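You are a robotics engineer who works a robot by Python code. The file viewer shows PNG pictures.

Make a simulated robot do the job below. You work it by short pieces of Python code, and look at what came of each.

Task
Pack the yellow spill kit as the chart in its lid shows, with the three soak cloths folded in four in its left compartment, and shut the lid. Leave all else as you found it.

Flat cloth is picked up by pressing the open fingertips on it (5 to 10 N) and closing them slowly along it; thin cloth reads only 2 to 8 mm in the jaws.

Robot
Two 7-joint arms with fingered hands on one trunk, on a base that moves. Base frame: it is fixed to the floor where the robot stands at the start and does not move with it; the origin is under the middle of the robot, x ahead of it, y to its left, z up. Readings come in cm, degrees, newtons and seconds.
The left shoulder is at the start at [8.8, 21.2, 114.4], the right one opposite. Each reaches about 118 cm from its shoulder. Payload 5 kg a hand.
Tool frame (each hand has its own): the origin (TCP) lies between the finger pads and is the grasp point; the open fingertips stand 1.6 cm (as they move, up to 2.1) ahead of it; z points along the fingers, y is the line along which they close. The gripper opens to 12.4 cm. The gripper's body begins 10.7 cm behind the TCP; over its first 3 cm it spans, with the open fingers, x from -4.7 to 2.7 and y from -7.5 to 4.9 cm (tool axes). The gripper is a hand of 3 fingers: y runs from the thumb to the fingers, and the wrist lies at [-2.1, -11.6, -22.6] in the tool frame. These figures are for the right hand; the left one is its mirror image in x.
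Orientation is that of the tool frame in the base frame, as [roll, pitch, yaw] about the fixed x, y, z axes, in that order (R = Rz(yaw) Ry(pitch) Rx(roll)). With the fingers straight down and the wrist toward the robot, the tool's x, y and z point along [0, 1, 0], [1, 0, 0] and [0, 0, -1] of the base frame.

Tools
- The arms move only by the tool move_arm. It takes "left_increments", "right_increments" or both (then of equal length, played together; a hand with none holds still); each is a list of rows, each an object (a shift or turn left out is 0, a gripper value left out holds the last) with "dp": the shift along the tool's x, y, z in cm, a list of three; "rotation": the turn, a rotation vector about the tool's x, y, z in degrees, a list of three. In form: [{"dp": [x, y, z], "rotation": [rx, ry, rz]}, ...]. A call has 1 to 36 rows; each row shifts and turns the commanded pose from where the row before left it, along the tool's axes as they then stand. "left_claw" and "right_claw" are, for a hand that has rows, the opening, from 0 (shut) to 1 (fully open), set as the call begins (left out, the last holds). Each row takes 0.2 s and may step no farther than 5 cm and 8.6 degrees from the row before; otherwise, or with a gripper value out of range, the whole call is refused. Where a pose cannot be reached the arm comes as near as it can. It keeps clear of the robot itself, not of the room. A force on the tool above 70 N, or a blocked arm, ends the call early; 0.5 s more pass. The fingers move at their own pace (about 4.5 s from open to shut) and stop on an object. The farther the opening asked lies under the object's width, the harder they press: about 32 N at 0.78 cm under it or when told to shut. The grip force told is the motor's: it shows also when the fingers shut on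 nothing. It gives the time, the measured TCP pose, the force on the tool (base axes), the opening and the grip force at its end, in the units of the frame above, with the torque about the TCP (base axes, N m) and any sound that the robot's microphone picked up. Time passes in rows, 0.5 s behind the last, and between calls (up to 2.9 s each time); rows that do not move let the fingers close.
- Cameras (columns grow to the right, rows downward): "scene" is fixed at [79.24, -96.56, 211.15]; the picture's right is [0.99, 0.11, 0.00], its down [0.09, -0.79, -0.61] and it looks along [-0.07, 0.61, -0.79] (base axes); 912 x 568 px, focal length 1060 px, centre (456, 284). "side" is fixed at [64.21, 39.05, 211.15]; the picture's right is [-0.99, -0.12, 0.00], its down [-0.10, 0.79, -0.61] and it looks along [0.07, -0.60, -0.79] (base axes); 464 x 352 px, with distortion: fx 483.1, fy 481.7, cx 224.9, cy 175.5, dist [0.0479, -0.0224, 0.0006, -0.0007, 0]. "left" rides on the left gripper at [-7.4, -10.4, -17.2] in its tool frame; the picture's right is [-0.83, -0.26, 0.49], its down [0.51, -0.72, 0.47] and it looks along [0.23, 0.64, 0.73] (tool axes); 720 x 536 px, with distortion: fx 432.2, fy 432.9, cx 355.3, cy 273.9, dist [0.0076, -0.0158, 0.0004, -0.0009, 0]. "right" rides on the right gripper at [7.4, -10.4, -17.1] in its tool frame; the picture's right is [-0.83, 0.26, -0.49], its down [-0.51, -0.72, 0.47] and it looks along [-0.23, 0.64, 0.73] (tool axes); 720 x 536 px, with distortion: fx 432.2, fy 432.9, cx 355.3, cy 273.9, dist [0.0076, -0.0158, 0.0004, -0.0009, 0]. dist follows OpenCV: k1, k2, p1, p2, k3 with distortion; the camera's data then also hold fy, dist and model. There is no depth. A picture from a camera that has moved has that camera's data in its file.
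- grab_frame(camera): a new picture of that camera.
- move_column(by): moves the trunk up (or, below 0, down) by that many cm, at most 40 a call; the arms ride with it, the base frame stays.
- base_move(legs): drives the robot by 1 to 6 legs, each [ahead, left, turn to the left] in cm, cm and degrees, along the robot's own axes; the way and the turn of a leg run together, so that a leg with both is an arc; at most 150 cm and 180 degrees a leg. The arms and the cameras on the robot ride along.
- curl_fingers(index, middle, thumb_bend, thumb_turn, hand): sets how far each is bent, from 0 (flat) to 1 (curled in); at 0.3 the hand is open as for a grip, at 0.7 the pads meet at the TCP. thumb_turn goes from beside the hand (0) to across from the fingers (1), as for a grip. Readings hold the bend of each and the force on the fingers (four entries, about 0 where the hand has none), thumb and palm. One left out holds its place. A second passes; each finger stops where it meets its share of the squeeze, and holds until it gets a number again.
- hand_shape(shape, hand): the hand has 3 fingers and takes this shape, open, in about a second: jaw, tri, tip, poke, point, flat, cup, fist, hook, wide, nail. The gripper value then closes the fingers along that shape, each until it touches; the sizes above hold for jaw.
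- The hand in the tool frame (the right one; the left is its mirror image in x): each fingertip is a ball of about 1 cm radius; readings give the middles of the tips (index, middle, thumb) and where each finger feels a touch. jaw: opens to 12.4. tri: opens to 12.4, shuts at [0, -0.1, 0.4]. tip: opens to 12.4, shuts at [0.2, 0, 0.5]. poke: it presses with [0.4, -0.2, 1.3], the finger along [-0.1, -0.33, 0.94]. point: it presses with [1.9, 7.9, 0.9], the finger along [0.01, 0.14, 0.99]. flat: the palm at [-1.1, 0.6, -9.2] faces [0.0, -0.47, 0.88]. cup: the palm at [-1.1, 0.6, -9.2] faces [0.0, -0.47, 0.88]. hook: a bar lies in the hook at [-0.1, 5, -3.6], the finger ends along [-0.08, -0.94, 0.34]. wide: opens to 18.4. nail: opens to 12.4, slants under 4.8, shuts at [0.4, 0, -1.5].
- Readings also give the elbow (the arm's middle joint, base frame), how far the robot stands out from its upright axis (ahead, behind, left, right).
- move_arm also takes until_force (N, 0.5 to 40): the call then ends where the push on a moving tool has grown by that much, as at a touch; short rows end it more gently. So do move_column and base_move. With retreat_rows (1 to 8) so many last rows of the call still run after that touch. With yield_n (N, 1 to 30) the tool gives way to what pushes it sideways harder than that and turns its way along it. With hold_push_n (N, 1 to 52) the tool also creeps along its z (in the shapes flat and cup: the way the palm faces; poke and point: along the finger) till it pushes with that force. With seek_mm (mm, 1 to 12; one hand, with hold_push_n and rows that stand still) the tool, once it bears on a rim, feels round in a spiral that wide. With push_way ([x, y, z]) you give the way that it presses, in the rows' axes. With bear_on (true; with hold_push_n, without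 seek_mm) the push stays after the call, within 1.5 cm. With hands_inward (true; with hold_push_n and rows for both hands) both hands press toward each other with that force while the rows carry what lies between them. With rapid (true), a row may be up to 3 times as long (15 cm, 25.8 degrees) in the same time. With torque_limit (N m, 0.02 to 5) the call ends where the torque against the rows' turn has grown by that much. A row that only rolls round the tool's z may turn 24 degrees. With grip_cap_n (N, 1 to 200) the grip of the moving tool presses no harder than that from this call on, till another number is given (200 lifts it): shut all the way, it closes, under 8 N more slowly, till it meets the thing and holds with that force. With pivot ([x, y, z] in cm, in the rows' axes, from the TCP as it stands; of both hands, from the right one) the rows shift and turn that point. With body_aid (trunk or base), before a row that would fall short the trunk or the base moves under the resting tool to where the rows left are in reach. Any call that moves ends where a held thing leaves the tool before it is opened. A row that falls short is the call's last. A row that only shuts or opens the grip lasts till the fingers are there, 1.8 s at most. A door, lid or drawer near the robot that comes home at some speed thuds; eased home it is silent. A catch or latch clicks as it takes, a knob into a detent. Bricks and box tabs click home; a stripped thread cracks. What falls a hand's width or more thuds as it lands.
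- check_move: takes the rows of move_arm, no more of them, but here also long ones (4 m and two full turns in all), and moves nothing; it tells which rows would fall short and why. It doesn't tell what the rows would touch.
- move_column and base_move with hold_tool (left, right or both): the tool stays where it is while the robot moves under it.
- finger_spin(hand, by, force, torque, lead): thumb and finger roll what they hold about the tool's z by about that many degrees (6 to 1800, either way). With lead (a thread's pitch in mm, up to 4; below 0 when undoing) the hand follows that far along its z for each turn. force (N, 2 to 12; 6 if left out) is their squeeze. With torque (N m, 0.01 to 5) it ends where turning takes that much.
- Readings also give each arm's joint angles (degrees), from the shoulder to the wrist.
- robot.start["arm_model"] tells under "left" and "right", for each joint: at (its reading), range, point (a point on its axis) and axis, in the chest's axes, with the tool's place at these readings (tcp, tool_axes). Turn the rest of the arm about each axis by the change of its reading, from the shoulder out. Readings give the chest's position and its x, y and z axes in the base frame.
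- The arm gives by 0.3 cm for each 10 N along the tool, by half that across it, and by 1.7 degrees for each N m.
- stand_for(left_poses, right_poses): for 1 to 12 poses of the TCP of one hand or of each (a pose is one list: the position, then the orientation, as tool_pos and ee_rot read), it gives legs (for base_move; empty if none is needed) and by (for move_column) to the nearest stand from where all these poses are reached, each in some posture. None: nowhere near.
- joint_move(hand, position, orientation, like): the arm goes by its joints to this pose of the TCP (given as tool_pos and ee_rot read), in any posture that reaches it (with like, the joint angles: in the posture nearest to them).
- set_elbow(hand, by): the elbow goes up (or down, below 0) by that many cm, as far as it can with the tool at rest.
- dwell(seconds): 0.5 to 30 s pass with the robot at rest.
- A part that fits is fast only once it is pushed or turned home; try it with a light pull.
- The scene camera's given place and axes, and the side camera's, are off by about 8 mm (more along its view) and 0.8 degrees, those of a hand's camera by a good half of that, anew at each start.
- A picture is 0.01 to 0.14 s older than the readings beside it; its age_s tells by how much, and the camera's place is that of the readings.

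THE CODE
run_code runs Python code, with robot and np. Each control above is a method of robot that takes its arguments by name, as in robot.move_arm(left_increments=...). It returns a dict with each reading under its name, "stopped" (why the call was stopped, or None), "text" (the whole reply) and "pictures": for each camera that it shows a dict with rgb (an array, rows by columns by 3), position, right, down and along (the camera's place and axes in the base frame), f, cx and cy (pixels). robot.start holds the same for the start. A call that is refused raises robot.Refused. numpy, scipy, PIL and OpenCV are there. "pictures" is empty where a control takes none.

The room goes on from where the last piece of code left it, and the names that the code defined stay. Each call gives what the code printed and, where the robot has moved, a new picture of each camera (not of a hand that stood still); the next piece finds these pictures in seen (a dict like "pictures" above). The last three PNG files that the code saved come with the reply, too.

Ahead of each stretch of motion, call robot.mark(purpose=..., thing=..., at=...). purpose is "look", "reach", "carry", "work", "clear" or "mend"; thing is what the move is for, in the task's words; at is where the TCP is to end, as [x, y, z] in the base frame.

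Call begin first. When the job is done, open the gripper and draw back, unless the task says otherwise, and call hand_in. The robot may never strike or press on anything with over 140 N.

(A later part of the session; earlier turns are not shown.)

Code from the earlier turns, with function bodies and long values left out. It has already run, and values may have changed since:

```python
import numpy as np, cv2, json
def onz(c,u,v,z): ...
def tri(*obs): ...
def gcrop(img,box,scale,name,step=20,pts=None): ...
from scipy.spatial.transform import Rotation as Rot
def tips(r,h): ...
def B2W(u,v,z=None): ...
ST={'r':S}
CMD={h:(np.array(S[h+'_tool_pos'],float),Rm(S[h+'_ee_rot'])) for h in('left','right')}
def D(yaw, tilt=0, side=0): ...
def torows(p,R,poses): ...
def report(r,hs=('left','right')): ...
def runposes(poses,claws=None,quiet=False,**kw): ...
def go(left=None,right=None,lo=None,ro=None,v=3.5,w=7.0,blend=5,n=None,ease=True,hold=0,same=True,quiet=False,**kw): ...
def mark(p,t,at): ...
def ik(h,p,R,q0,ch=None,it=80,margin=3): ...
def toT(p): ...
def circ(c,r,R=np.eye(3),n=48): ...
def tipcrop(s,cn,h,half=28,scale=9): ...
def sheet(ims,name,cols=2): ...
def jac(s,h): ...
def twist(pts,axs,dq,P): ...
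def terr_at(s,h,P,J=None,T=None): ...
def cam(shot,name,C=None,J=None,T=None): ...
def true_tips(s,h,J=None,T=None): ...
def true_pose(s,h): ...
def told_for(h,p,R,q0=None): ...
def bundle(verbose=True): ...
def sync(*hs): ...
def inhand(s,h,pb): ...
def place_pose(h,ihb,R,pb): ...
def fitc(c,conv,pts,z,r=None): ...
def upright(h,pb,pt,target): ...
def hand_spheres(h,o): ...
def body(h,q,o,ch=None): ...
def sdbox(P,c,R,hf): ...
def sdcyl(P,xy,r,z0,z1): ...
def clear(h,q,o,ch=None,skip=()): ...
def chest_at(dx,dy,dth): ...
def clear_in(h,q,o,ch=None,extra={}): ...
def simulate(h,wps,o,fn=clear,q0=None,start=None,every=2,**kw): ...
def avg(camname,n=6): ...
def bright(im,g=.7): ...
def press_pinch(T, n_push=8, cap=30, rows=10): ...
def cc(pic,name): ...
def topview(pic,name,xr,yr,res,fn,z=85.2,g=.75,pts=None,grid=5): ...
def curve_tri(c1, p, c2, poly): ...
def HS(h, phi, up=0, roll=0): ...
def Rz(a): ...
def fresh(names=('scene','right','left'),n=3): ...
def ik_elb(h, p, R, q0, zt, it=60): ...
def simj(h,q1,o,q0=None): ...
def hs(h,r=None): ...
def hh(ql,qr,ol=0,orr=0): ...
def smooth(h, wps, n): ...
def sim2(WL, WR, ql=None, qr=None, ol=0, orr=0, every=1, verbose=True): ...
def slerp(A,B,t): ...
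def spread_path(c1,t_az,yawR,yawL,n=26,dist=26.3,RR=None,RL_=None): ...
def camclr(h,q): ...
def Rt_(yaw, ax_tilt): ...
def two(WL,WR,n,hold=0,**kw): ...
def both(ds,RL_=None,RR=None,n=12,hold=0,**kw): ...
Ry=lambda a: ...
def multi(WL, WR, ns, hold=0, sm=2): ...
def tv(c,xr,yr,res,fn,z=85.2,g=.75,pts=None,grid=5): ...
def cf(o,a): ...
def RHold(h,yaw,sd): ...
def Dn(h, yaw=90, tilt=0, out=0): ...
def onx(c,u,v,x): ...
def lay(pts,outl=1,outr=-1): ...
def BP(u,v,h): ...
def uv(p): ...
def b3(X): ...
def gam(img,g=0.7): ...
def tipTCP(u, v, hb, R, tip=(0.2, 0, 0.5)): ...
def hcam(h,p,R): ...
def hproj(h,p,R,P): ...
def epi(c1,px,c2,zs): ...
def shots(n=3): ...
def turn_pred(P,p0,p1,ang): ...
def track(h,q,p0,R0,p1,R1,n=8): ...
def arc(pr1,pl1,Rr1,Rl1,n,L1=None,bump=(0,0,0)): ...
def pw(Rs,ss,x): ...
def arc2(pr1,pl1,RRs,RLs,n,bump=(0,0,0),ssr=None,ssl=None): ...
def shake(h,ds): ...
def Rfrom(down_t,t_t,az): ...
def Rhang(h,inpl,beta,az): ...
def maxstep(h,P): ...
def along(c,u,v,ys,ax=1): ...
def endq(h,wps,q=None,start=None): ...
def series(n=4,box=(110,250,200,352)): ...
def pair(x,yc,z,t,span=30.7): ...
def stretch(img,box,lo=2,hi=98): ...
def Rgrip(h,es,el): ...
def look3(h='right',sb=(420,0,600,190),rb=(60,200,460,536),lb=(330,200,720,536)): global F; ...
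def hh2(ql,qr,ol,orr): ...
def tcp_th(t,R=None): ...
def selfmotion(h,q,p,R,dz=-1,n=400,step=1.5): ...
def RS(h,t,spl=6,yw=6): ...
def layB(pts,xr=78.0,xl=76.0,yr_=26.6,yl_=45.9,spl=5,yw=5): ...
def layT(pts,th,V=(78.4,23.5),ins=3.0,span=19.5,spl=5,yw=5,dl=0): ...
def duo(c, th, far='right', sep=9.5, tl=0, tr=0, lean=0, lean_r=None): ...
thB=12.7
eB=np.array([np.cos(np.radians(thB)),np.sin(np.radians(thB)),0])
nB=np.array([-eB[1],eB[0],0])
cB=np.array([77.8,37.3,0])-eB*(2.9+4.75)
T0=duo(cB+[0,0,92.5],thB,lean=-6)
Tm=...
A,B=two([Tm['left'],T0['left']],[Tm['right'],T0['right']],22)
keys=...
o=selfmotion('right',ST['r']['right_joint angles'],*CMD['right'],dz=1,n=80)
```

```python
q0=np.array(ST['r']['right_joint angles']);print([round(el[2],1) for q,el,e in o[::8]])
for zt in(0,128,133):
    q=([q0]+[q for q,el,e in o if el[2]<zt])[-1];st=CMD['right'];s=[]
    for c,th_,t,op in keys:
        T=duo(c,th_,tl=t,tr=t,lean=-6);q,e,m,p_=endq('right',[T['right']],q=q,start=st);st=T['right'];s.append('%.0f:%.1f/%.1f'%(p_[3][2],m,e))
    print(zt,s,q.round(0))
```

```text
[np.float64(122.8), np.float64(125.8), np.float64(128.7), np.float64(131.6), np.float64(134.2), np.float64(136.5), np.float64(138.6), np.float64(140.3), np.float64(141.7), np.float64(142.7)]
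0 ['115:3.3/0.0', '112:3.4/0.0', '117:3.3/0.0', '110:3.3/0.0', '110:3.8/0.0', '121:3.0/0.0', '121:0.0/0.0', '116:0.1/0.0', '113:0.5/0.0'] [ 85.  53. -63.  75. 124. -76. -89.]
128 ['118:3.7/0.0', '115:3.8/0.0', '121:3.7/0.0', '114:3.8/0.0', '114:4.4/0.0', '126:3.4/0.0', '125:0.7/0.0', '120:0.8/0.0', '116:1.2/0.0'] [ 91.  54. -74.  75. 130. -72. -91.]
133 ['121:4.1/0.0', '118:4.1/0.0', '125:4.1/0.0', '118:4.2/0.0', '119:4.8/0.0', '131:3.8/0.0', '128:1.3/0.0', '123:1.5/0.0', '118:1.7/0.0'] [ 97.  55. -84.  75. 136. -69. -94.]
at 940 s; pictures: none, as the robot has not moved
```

```python
mark('reach','blue soak cloth',T0['left'][0])
r=robot.set_elbow(hand='left',by=15);ST['r']=r;report(r,['left'])
ql,qr=sim2(A,B,ol=6.5,orr=6.5,every=21);print(camclr('left',ql),camclr('right',qr))
r=runposes({'left':A,'right':B},{'left':6.5/12.4,'right':6.5/12.4})
print(camclr('left',np.array(r['left_joint angles'])),camclr('right',np.array(r['right_joint angles'])))
F=shots(4);S,R2,L2=F['scene'],F['right'],F['left']
```

```text
left pos [78.78 47.38 97.99] rot [-157.2   12.9  100.8] F [ 1.2  0.5 -0.2] T [-0.1   0.21 -0.11] open 2.24 grip 0.1 elb [ 32.  62. 124.] q [105.  68. -83.  83.  92. -70.  26.]
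0 L [79. 47. 98.] [105.  69. -83.  84.  92. -69.  25.] [ 32.  62. 124.] R [83. 27. 98.] [109.  -2. -86.  61.  80. -72.  51.] [ 59. -18. 122.] hh 10.6
21 L [66. 35. 92.] [ 93.  78. -81. 109. 110. -53. -60.] [ 24.  65. 123.] R [75. 37. 92.] [ 99.  -7. -81.  61.  91. -59. -43.] [ 57. -14. 115.] hh 3.2
{'Ltable': (5.9, 21), 'Rtable': (5.9, 21), 'hh': (2.5, 13), 'ikL': (-0.0, 0), 'ikR': (-0.0, 0)}
3.3 3.3
left pos [65.72 34.59 92.47] rot [-179.9   -5.9   13. ] F [ 0.8  1.1 -0.4] T [-0.22  0.14 -0.1 ] open 6.19 grip 0.1 elb [ 24.  65. 122.] q [ 92.  78. -79. 109. 110. -54. -59.]
right pos [75.09 36.67 92.69] rot [-179.9    6.1 -167.2] F [-0.2  0.2  0. ] T [-0.03 -0.02 -0.02] open 6.41 grip 0.1 elb [ 57. -14. 116.] q [100.  -7. -83.  61.  93. -58. -44.]
  | left joints allow a turn about the tool's z of: [80.0, -160.0] | right joints allow a turn about the tool's z of: [80.0, -40.0]
3.3 3.4
at 947 s; pictures: scene, right, left, side
```

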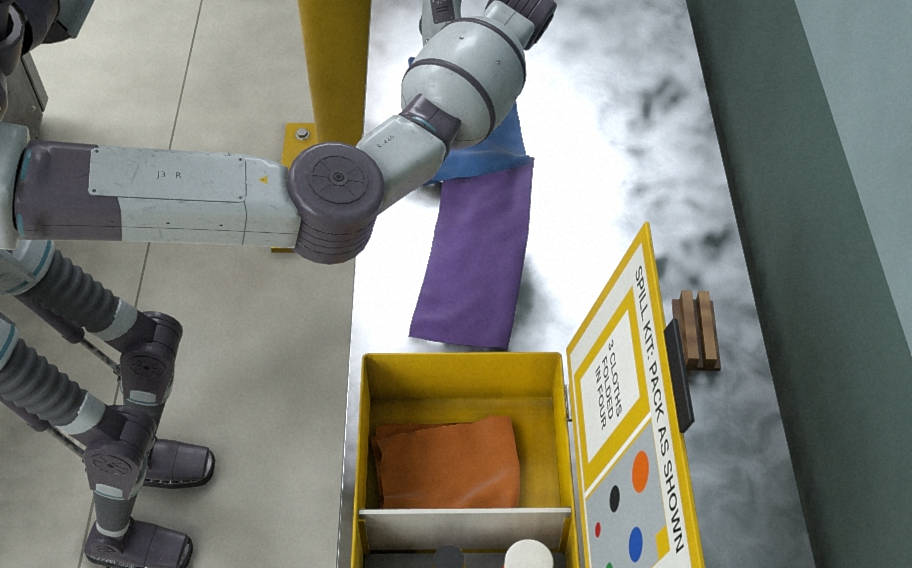

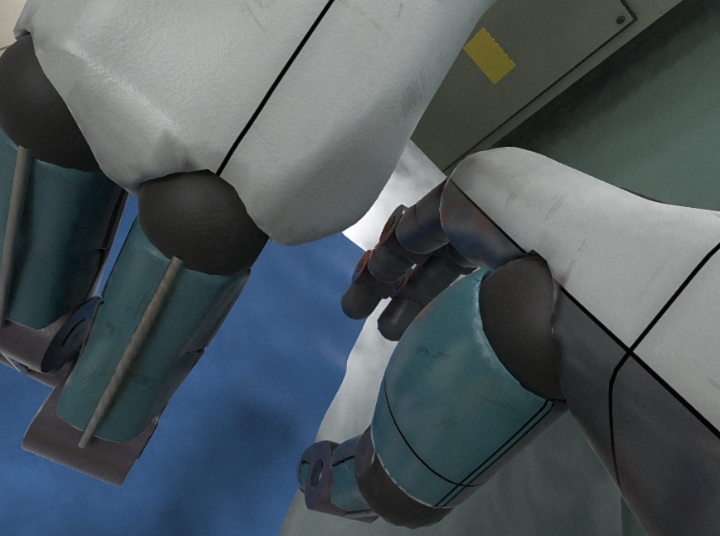

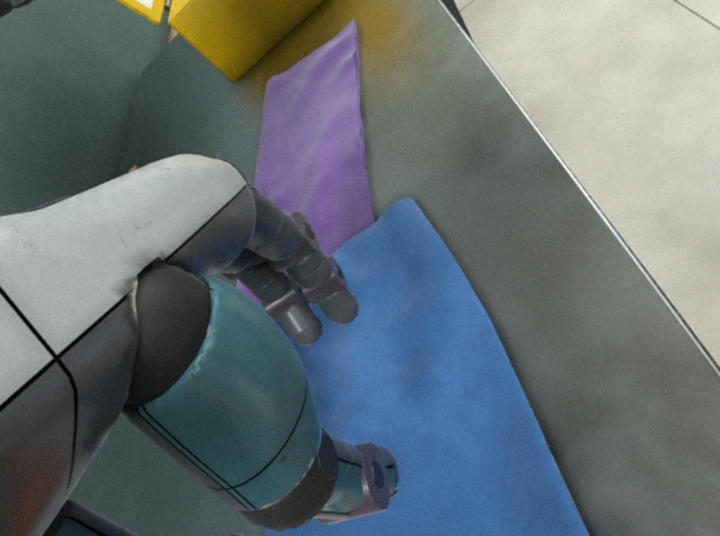

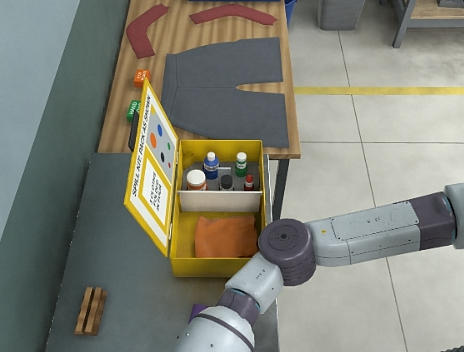

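```python
F=shots(2)
from PIL import Image
Image.fromarray(F['scene']['rgb']).save('s.png')
Image.fromarray(F['left']['rgb']).save('l.png')
Image.fromarray(F['right']['rgb']).save('r.png')
```

```text
at 947 s; pictures: s.png, l.png, r.png
```

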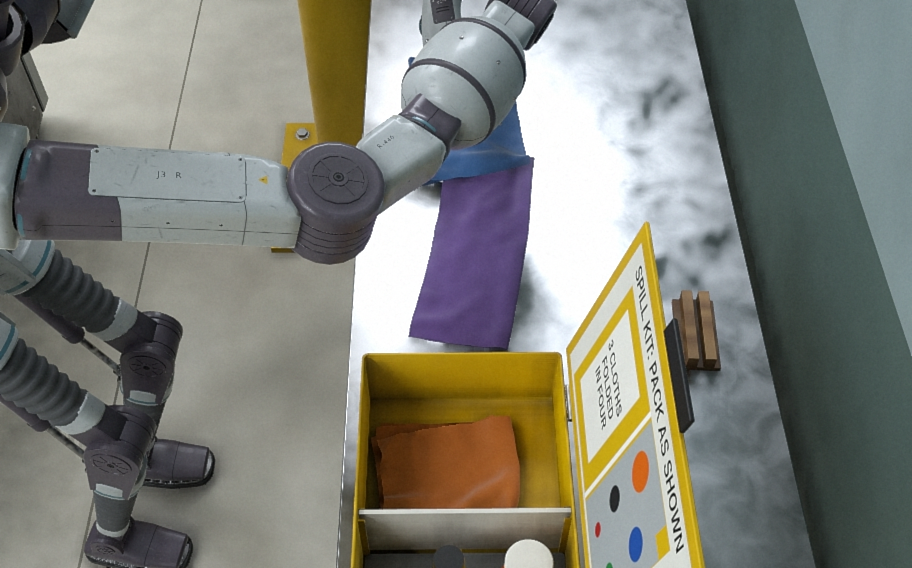

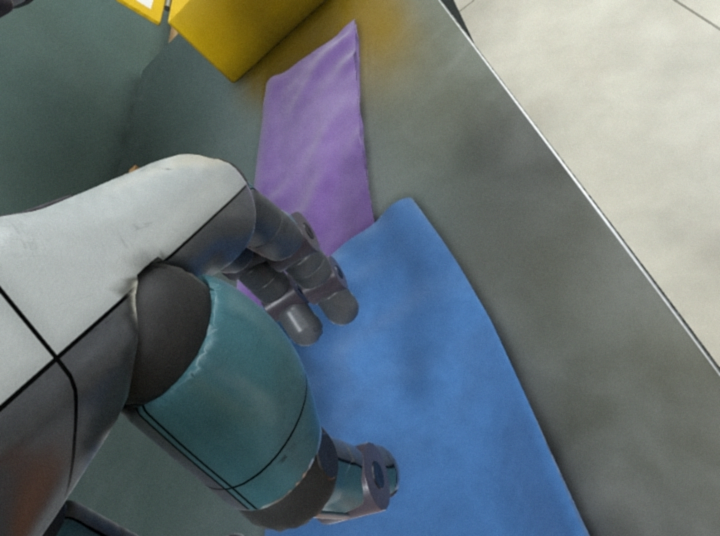

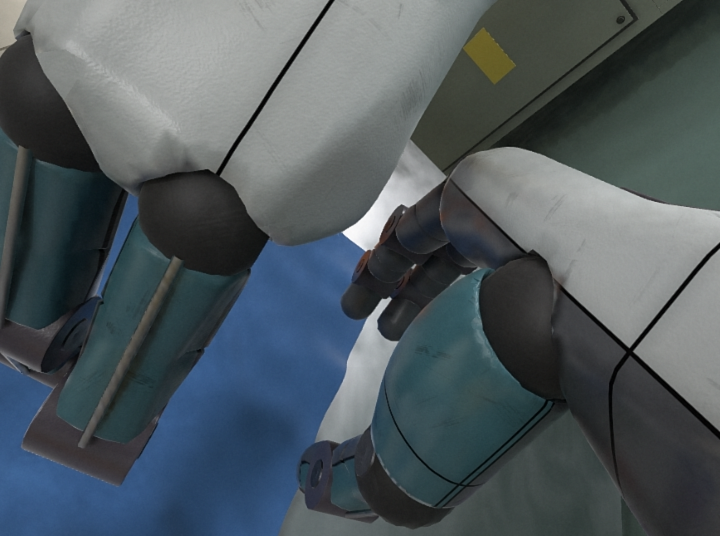

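```python
T=duo(cB+[0,0,87.1],thB,lean=-6)
mark('reach','blue soak cloth',T['right'][0])
r=go(**{h:[(T[h][0]+[0,0,.9],T[h][1])] for h in T},v=1.6,quiet=True)
r=go(**{h:[(T[h][0]+[0,0,-.6],T[h][1])] for h in T},v=.35,ease=False,until_force=3)
r=go(**{h:[] for h in T},n=3,hold_push_n=8)
for h in T: print(h,r[h+'_fingertips'],r[h+'_finger forces'])
```

```text
STOPPED: stopped in row 5 (left hand): the force on the tool changed by as much as was asked; the commanded pose now lies on the row's line, as far along as the tool got
left pos [65.66 34.6  86.8 ] rot [-179.9   -5.8   13. ] F [1.  1.1 0.2] T [-0.22  0.17 -0.13] open 6.44 grip 0.1 elb [ 25.  65. 121.] q [ 89.  76. -82. 107. 109. -49. -62.]
right pos [75.13 36.65 86.95] rot [-179.9    6.1 -167.3] F [-0.3  0.  -0.1] T [ 0.   -0.04 -0.03] open 6.41 grip 0.1 elb [ 56. -13. 113.] q [ 97.  -8. -85.  58.  93. -55. -47.]
  | left joints allow a turn about the tool's z of: [80.0, -160.0] | right joints allow a turn about the tool's z of: [80.0, -30.0] | stopped in row 5 (left hand): the force on the tool changed by as much as was asked; the commanded pose now lies on the row's line, as far along as the tool got
  off target left [-0.04  0.03  0.3 ]
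  off target right [ 0.16 -0.01  0.45]
left pos [65.69 34.5  86.76] rot [179.7  -6.   13. ] F [1.  2.1 7.7] T [-0.48  0.12 -0.1 ] open 6.41 grip 0.0 elb [ 25.  65. 121.] q [ 89.  76. -82. 106. 110. -48. -63.]
right pos [75.07 36.68 86.79] rot [ 179.6    6.1 -167.3] F [ 0.  -0.5  7.1] T [ 0.31  0.03 -0.08] open 6.41 grip 0.0 elb [ 56. -13. 113.] q [ 96.  -8. -85.  57.  93. -55. -47.]
  | left joints allow a turn about the tool's z of: [80.0, -160.0] | right joints allow a turn about the tool's z of: [80.0, -30.0]
left [[-0.83, 4.07, 0.51], [1.56, 4.23, 0.5], [-0.02, -4.42, 0.3]] [1.7, 0.0, 0.0, 0.0, 0.0, 0.0]
right [[0.69, 4.12, 0.45], [-1.65, 4.14, 0.37], [-0.03, -4.21, 0.26]] [0.0, 0.1, 0.1, 0.0, 0.0, 0.1]
at 950 s; pictures: scene, right, left, side
```

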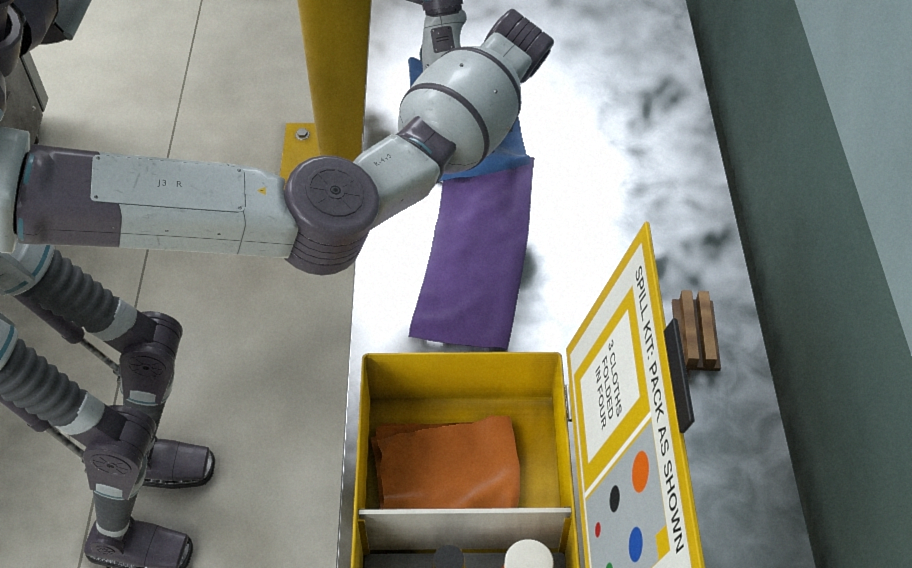

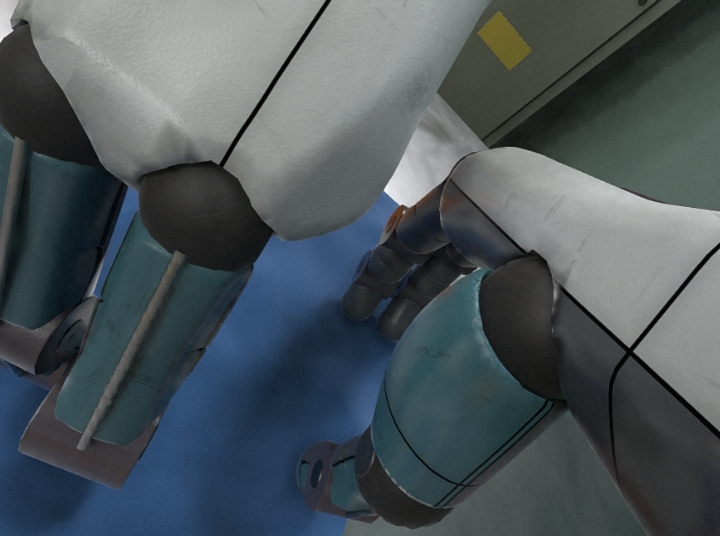

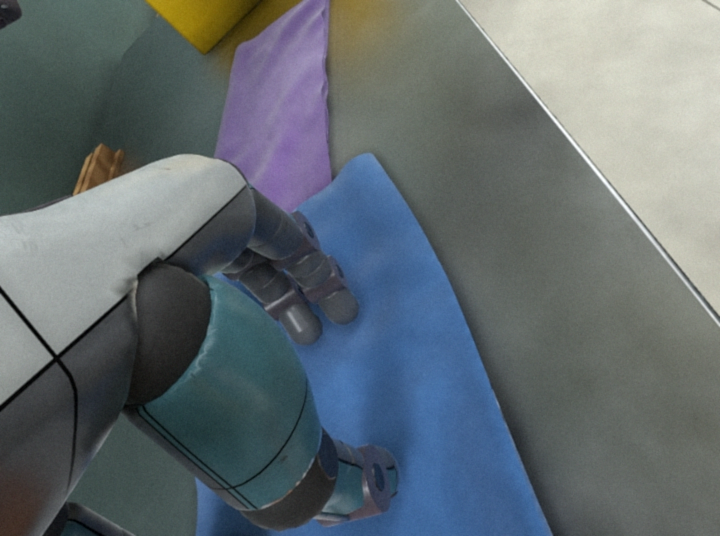

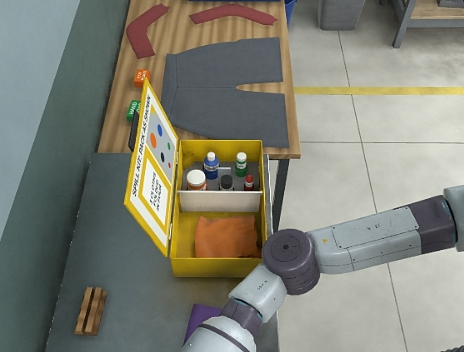

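```python
r=ST['r']
for h in('left','right'):
    print(h,np.round(tips(r,h),2), CMD[h][0])
for tl,tr in[(-1.5,1.5),(-2,2),(-2.5,2.5)]:
    Tt=duo(cB+[0,0,86.8],thB,lean=-6,tl=tl,tr=tr)
    for h in Tt:
        print(tl,h,np.round((Tt[h][1]@np.array(r[h+'_fingertips']).T).T[:,2],2))
```

```text
left [[65.85 30.36 86.19]
 [68.2  30.74 86.45]
 [64.71 38.81 86.44]] [65.69 34.5  86.76]
right [[73.54 40.56 86.3 ]
 [75.8  41.09 86.63]
 [76.05 32.59 86.51]] [75.07 36.68 86.79]
-1.5 left [-0.49 -0.22 -0.42]
-1.5 right [-0.41 -0.09 -0.36]
-2 left [-0.45 -0.19 -0.45]
-2 right [-0.38 -0.05 -0.4 ]
-2.5 left [-0.42 -0.15 -0.49]
-2.5 right [-0.34 -0.02 -0.44]
at 950 s; pictures: none, as the robot has not moved
```

```python
Tt=duo(cB+[0,0,86.8],thB,lean=-6,tl=-2,tr=2)
P={}
for h in Tt:
    p0,R0=CMD[h]
    P[h]=[(p0-nB*min(k,12)*.27,slerp(R0,Tt[h][1],min(1,k/2))) for k in range(1,15)]
mark('work','blue soak cloth',P['right'][-1][0])
r=runposes(P,{'left':0,'right':0},hold_push_n=8,grip_cap_n=30)
for h in T: print(h,r[h+'_fingertips'],r[h+'_finger forces'],r[h+'_bend'])
```

```text
left pos [66.44 31.4  86.77] rot [178.7  -6.3  12.3] F [3.  1.6 7.4] T [-0.11  0.21 -0.16] open 0.0 grip 29.7 elb [ 26.  64. 120.] q [ 89.  74. -82. 107. 108. -47. -61.]
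right pos [75.77 33.48 86.88] rot [ 178.2    6.2 -167.6] F [-0.5  0.1  7.8] T [ 0.1   0.03 -0.09] open 0.0 grip 30.0 elb [ 56. -17. 112.] q [ 96.  -4. -83.  62.  93. -55. -48.]
  | left joints allow a turn about the tool's z of: [90.0, -160.0] | right joints allow a turn about the tool's z of: [90.0, -40.0]
left [[-0.93, 0.27, 0.53], [1.74, 0.11, 0.41], [0.07, -1.65, 0.4]] [0.0, 0.0, 0.0, 0.0, 0.1, 0.0] [0.7, 0.72, 0.67, 1.0]
right [[0.9, 0.59, 0.56], [-1.67, 0.14, 0.4], [0.11, -1.41, 0.42]] [0.0, 0.0, 0.0, 0.0, 0.0, 0.1] [0.69, 0.72, 0.69, 1.0]
at 954 s; pictures: scene, right, left, side
```

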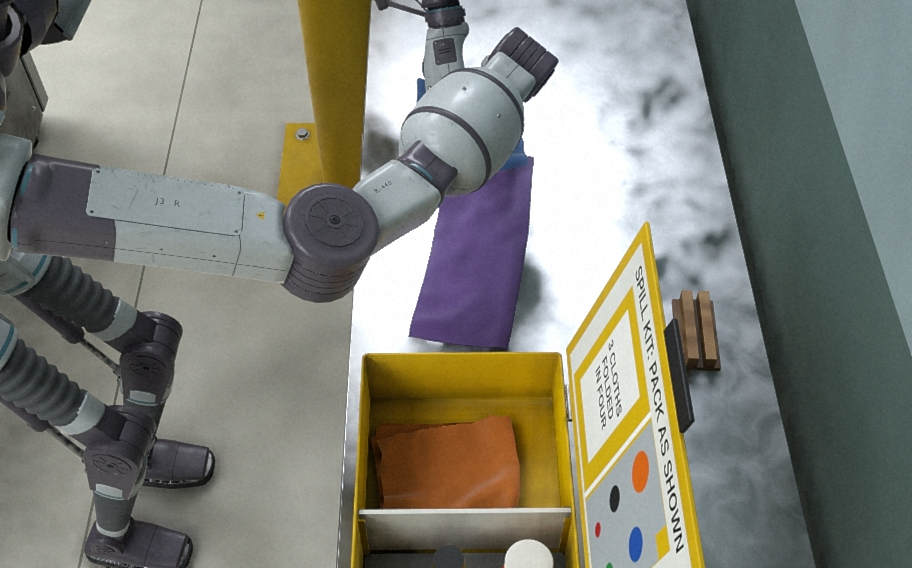

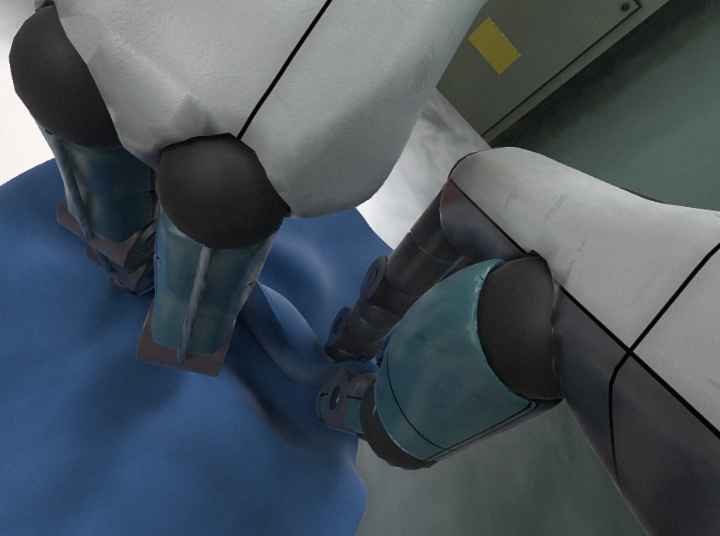

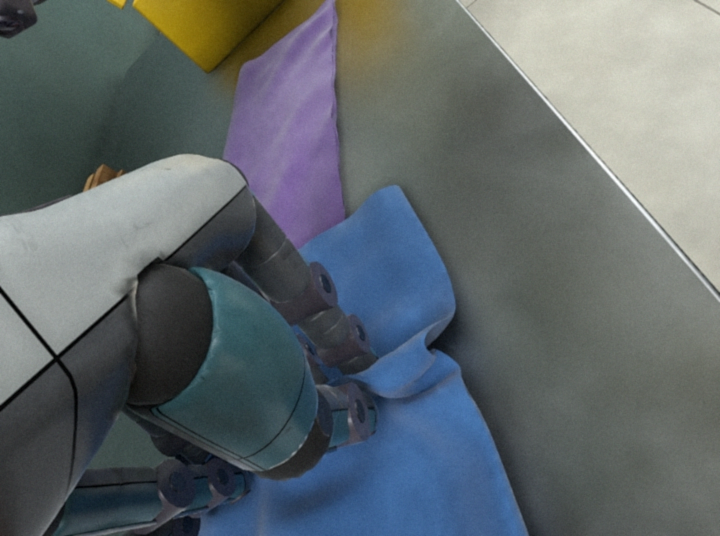

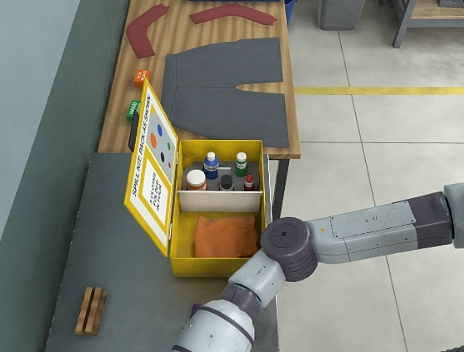

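```python
def dw(c,th,dzl=0,**k):
    T=duo(c,th,**k); T['left']=(T['left'][0]+[0,0,dzl],T['left'][1]); return T
Ws=[dw((71.2,32.2,90.5),12.7,lean=-6),dw((71.6,29.5,95.5),11,dzl=.3,lean=-6),dw((72.1,25,98.3),9,dzl=.9,lean=-6)]
A,B=two([w['left'] for w in Ws],[w['right'] for w in Ws],14)
print(maxstep('left',A),maxstep('right',B))
ql,qr=sim2(A,B,every=4)
print(camclr('right',qr),camclr('left',ql))
print(robot.check_move(left_increments=torows(*CMD['left'],A),right_increments=torows(*CMD['right'],B))['text'][:600])
```

```text
(np.float64(1.76), np.float64(0.56)) (np.float64(1.72), np.float64(0.56))
0 L [66. 31. 87.] [ 89.  74. -82. 107. 108. -48. -60.] [ 26.  64. 120.] R [76. 33. 87.] [ 96.  -3. -83.  62.  93. -55. -48.] [ 56. -17. 112.] hh 3.4
4 L [67. 31. 91.] [ 92.  74. -81. 109. 107. -51. -56.] [ 26.  64. 121.] R [76. 33. 91.] [ 99.  -3. -83.  64.  93. -58. -45.] [ 57. -17. 115.] hh 3.2
8 L [67. 27. 97.] [ 97.  73. -79. 112. 106. -56. -51.] [ 28.  64. 122.] R [76. 29. 96.] [102.   2. -82.  71.  93. -60. -40.] [ 58. -22. 117.] hh 3.2
12 L [67. 24. 99.] [ 99.  70. -78. 113. 106. -58. -47.] [ 30.  63. 122.] R [77. 26. 98.] [103.   6. -81.  75.  94. -61. -38.] [ 58. -25. 118.] hh 3.3
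13 L [67. 24. 99.] [ 99.  70. -78. 113. 106. -58. -47.] [ 30.  63. 122.] R [77. 26. 98.] [103.   6. -81.  75.  94. -61. -38.] [ 58. -25. 118.] hh 3.3
{'Ltable': (0.5, 0), 'Rtable': (0.6, 0), 'hh': (3.2, 4), 'ikL': (-0.0, 0), 'ikR': (-0.0, 0)}
3.5 3.2
every row is in reach
left fingertips at the last pose, as now bent (base frame): [[66.6, 23.9, 98.2], [69.3, 24.6, 98.6], [67.4, 26.0, 98.4]]
right fingertips at the last pose, as now bent (base frame): [[76.0, 26.1, 97.1], [78.7, 26.1, 97.7], [77.1, 24.4, 97.4]]
at 954 s; pictures: scene, side
```

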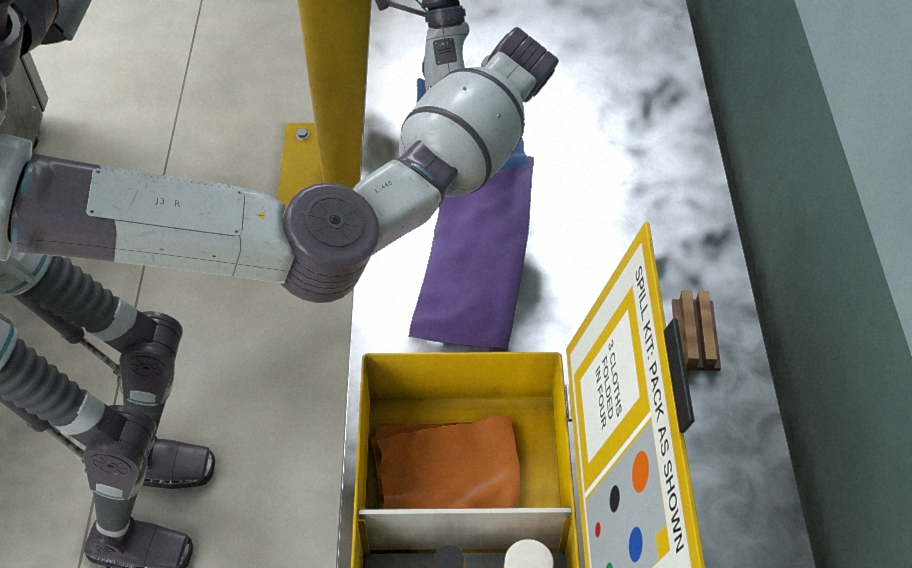

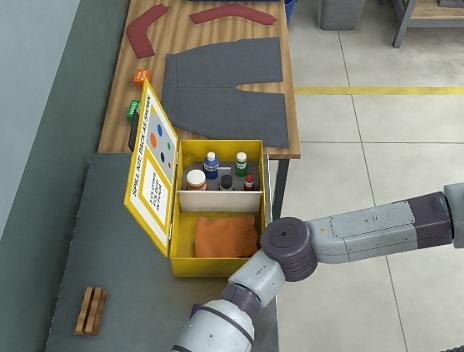

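```python
mark('work','blue soak cloth',B[-1][0])
r=runposes({'left':A,'right':B})
F=shots(2)
gcrop(gam(F['scene']['rgb'],.8),(360,60,620,300),3.5,'s.png')
```

```text
left pos [67.49 24.34 98.77] rot [179.6  -5.7   8.9] F [ 2.4  0.6 -1.1] T [-0.19  0.16 -0.13] open 0.0 grip 13.2 elb [ 30.  63. 122.] q [ 99.  70. -78. 112. 106. -58. -48.]
right pos [76.94 25.86 97.82] rot [-179.8    6.  -170.7] F [-2.1  0.2  0.3] T [ 0.01 -0.04 -0.07] open 0.0 grip 30.4 elb [ 59. -25. 120.] q [106.   6. -85.  75.  97. -58. -38.]
  | left joints allow a turn about the tool's z of: [80.0, -160.0] | right joints allow a turn about the tool's z of: [90.0, -90.0]
  off target left [ 0.08  0.08 -0.43]
  off target right [ 0.15  0.12 -0.48]
at 958 s; pictures: scene, right, left, side, s.png
```

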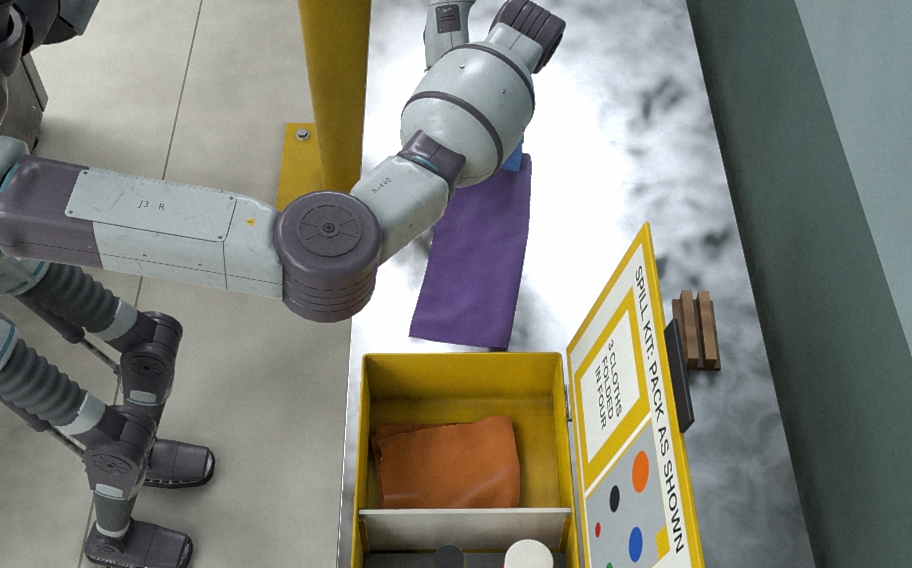

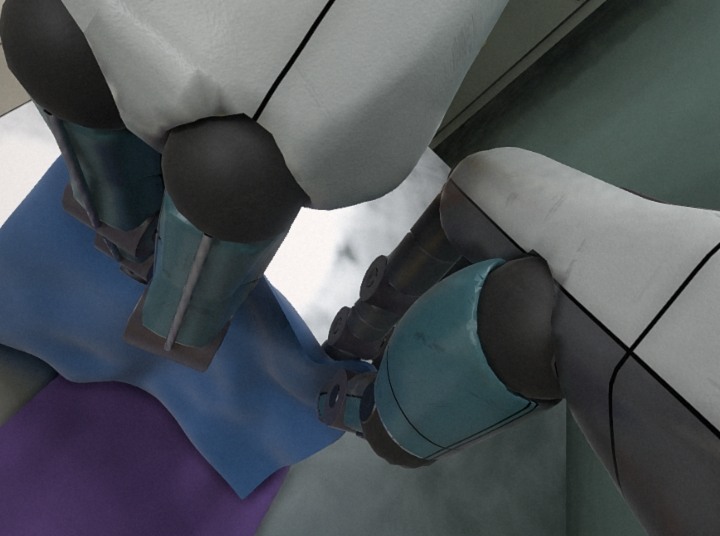

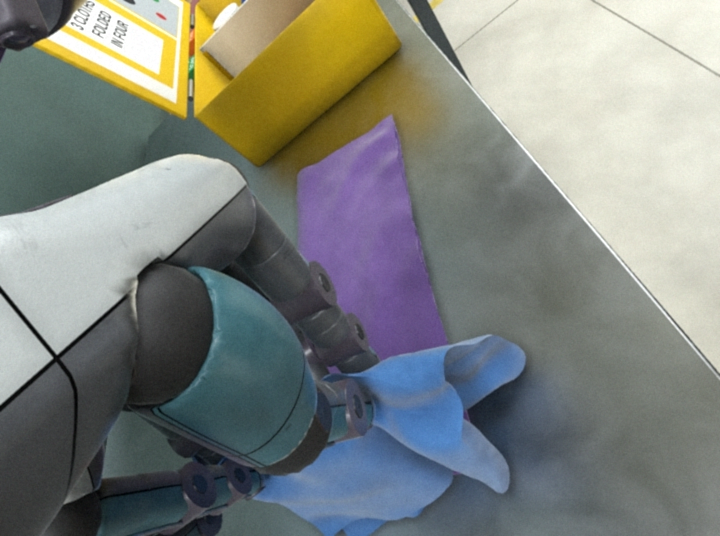

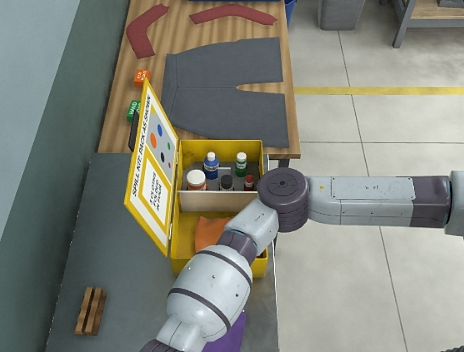

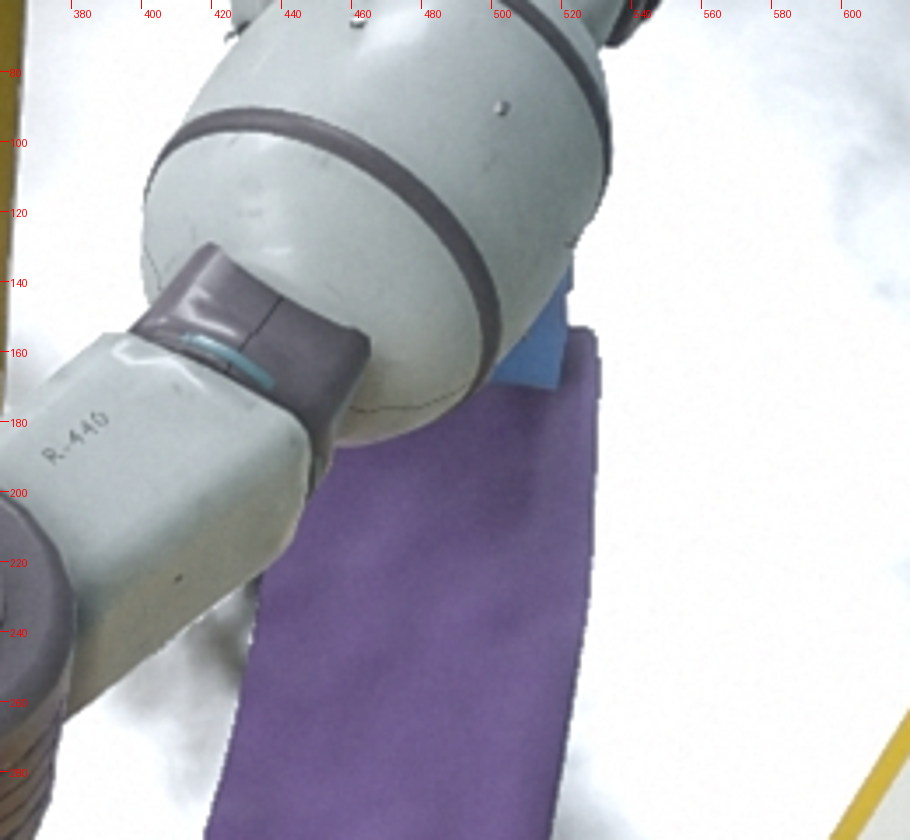

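```python
print(tri((F['right'],243,498),(F['scene'],518.5,170.5)))
for n_,px in[('R near corner',(525,355)),('R near b',(490,336)),('L near corner',(505,490)),('x',(330,533))]:
    print(n_,[np.round(onz(F['left'],*px,z),1) for z in(85.5,88,91)])
for px in[(243,498),(150,390),(60,378),(0,345),(290,465),(60,155),(0,230)]:
    print(px,[np.round(onz(F['right'],*px,z),1) for z in(85.8,88)])
gcrop(gam(F['left']['rgb'],.8),(240,280,600,536),2.8,'l.png')
gcrop(gam(F['right']['rgb'],.6),(0,120,420,536),2.2,'r.png')
r=ST['r'];print(r['left_fingertips'],r['left_bend'],r['right_fingertips'])
```

```text
(array([78.59, 21.64, 87.31]), [0.02, 0.02])
R near corner [array([61.2, 21.2, 85.5]), array([60.9, 22.1, 88. ]), array([60.4, 23.3, 91. ])]
R near b [array([63. , 18.9, 85.5]), array([62.5, 20.1, 88. ]), array([61.8, 21.5, 91. ])]
L near corner [array([65.4, 28.6, 85.5]), array([64.7, 28.9, 88. ]), array([63.8, 29.4, 91. ])]
x [array([79. , 28.4, 85.5]), array([77.1, 28.8, 88. ]), array([74.8, 29.2, 91. ])]
(243, 498) [array([79.1, 22. , 85.8]), array([78.3, 21.5, 88. ])]
(150, 390) [array([70.6, 23.7, 85.8]), array([70.5, 23. , 88. ])]
(60, 378) [array([66.5, 21.4, 85.8]), array([66.8, 20.9, 88. ])]
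(0, 345) [array([63.2, 21. , 85.8]), array([63.7, 20.5, 88. ])]
(290, 465) [array([80.8, 25.3, 85.8]), array([79.9, 24.5, 88. ])]
(60, 155) [array([56. , 31.8, 85.8]), array([57.1, 30.5, 88. ])]
(0, 230) [array([58.2, 25.6, 85.8]), array([59.1, 24.8, 88. ])]
[[-0.86, 0.43, 0.53], [1.61, 0.28, 0.41], [0.18, -1.4, 0.4]] [0.7, 0.71, 0.68, 1.0] [[1.07, 0.44, 0.55], [-1.5, 0.1, 0.4], [0.21, -1.34, 0.5]]
at 958 s; pictures: l.png, r.png
```

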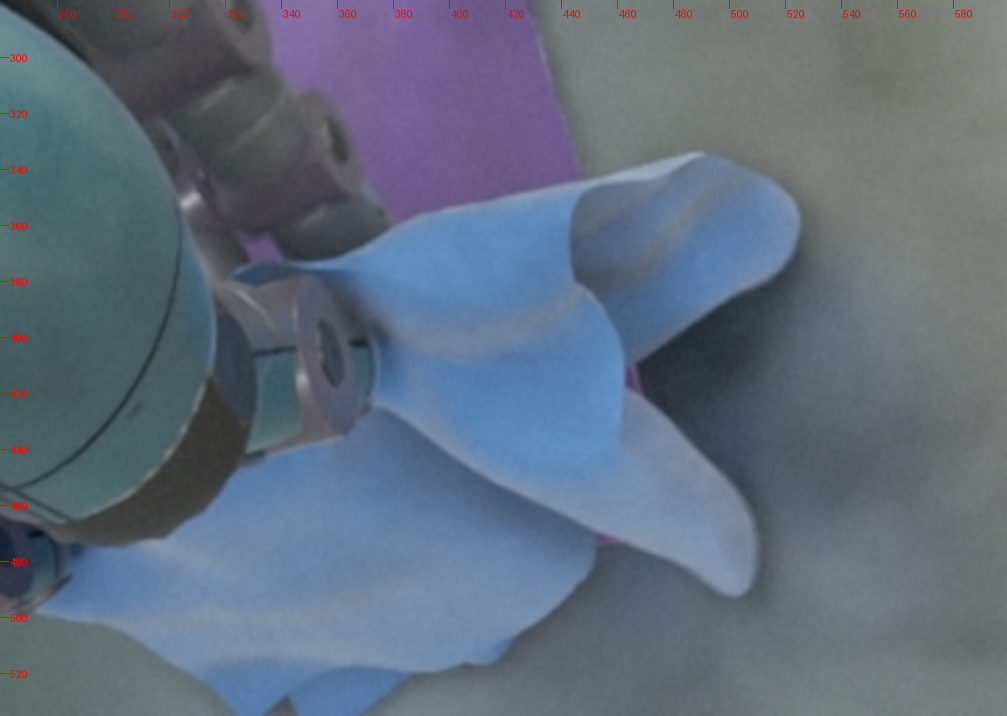

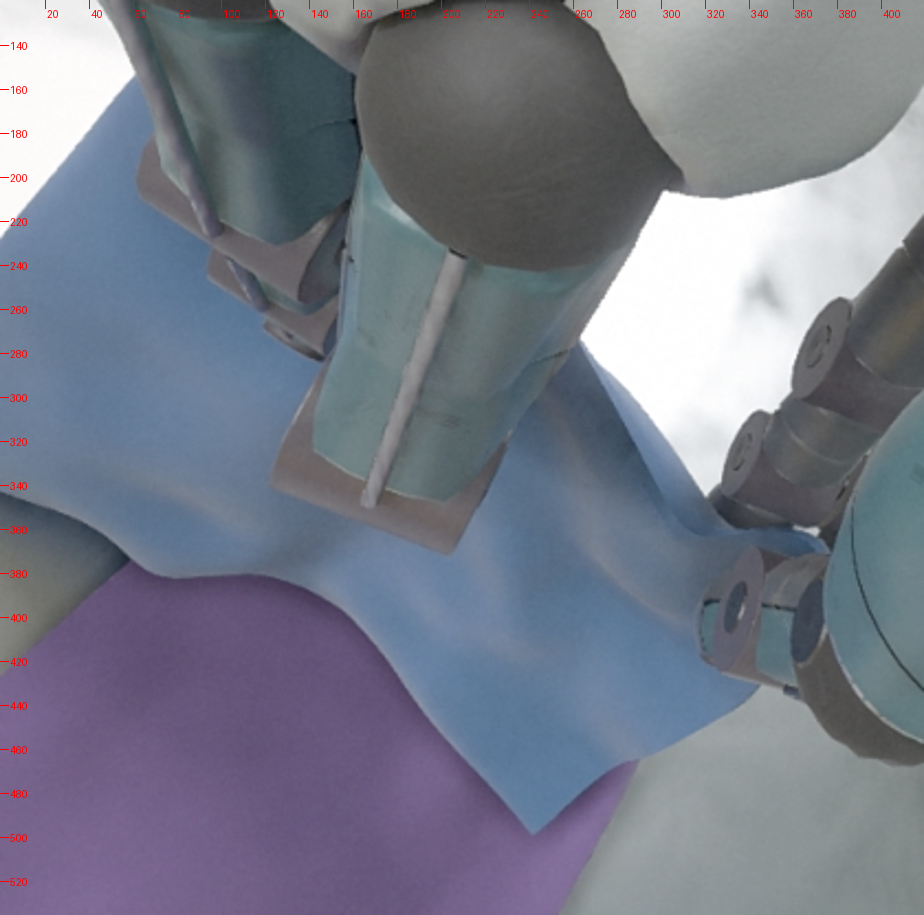

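```python
Ws=[dw((72.2,22,100),8,dzl=1.0,lean=-6),dw((72.4,18.2,98),7,dzl=1.0,lean=-6,tl=3,tr=3),dw((72.5,14.8,94),6,dzl=.6,lean=-6,tl=6,tr=6),dw((72.6,12.8,89.4),5,lean=-6,tl=8,tr=8)]
A,B=two([w['left'] for w in Ws],[w['right'] for w in Ws],16)
print(maxstep('left',A),maxstep('right',B))
ql,qr=sim2(A,B,every=4)
print(camclr('right',qr),camclr('left',ql))
c=robot.check_move(left_increments=torows(*CMD['left'],A),right_increments=torows(*CMD['right'],B))['text'];print(c[:600])
print(np.array([b[0] for b in B]).round(1))
```

```text
(np.float64(1.87), np.float64(1.22)) (np.float64(1.83), np.float64(1.19))
0 L [67. 24. 99.] [ 99.  70. -78. 113. 105. -58. -46.] [ 31.  63. 122.] R [77. 25. 98.] [106.   7. -85.  76.  97. -58. -37.] [ 58. -26. 120.] hh 3.3
4 L [ 68.  21. 100.] [101.  67. -78. 114. 103. -59. -42.] [ 33.  62. 122.] R [ 77.  22. 100.] [106.  11. -84.  79.  97. -58. -37.] [ 58. -29. 120.] hh 3.3
8 L [68. 15. 96.] [100.  60. -82. 114.  94. -59. -35.] [ 38.  59. 121.] R [77. 17. 96.] [101.  18. -83.  84.  98. -54. -41.] [ 56. -35. 117.] hh 3.2
12 L [68. 13. 91.] [ 98.  56. -85. 113.  88. -57. -32.] [ 40.  57. 119.] R [77. 14. 91.] [ 97.  22. -82.  85.  98. -51. -45.] [ 55. -38. 113.] hh 3.2
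15 L [68. 12. 89.] [ 97.  55. -86. 112.  87. -57. -32.] [ 40.  56. 118.] R [77. 13. 89.] [ 95.  23. -82.  85.  98. -50. -46.] [ 54. -38. 112.] hh 3.2
{'Ltable': (2.7, 15), 'Rtable': (2.9, 15), 'hh': (3.2, 6), 'ikL': (-0.0, 0), 'ikR': (-0.0, 0)}
4.1 4.2
every row is in reach
left fingertips at the last pose, as now bent (base frame): [[67.2, 12.0, 88.4], [69.6, 12.4, 88.7], [68.0, 13.9, 89.0]]
right fingertips at the last pose, as now bent (base frame): [[76.6, 13.7, 88.3], [79.1, 13.5, 88.7], [77.5, 12.0, 88.3]]
[[76.8 25.5 98.5]
 [76.8 25.1 98.7]
 [76.8 24.5 99. ]
 [76.9 23.5 99.4]
 [76.9 22.2 99.5]
 [77.  20.8 99. ]
 [77.1 19.3 98.1]
 [77.1 17.9 96.9]
 [77.2 16.7 95.6]
 [77.2 15.6 94.2]
 [77.3 14.8 92.8]
 [77.3 14.2 91.7]
 [77.3 13.8 90.7]
 [77.3 13.5 90.1]
 [77.3 13.3 89.7]
 [77.3 13.2 89.4]]
at 958 s; pictures: scene, side
```

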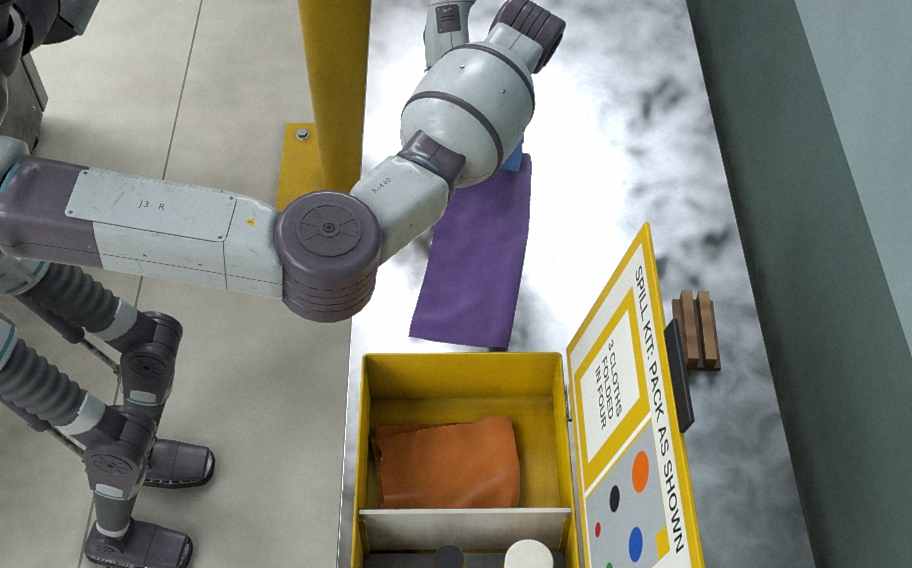

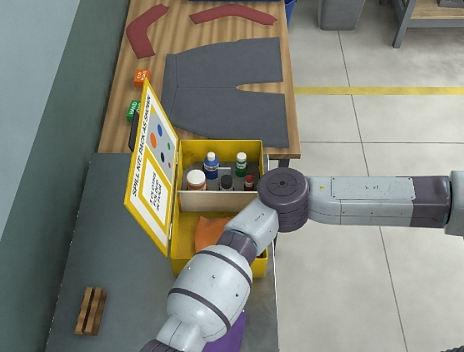

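```python
mark('work','blue soak cloth',B[-1][0])
r=runposes({'left':A,'right':B})
F=shots(2)
gcrop(gam(F['left']['rgb'],.8),(200,150,620,536),2.4,'l.png')
gcrop(gam(F['right']['rgb'],.6),(0,120,520,536),2.0,'r.png')
```

```text
left pos [67.9  12.45 89.08] rot [-172.5   -5.8    5.3] F [1.6 0.4 0.2] T [-0.13  0.12 -0.08] open 0.0 grip 13.7 elb [ 40.  56. 118.] q [ 96.  55. -85. 112.  87. -57. -32.]
right pos [77.49 13.17 88.88] rot [ 172.5    5.9 -174.5] F [-1.3  0.1  0.1] T [ 0.04 -0.03 -0.04] open 0.0 grip 30.0 elb [ 54. -38. 112.] q [ 95.  22. -82.  84.  98. -51. -47.]
  | left joints allow a turn about the tool's z of: [80.0, -120.0] | right joints allow a turn about the tool's z of: [90.0, -140.0]
  off target left [ 0.03  0.06 -0.32]
  off target right [ 0.16 -0.04 -0.52]
at 962 s; pictures: scene, right, left, side, l.png, r.png
```

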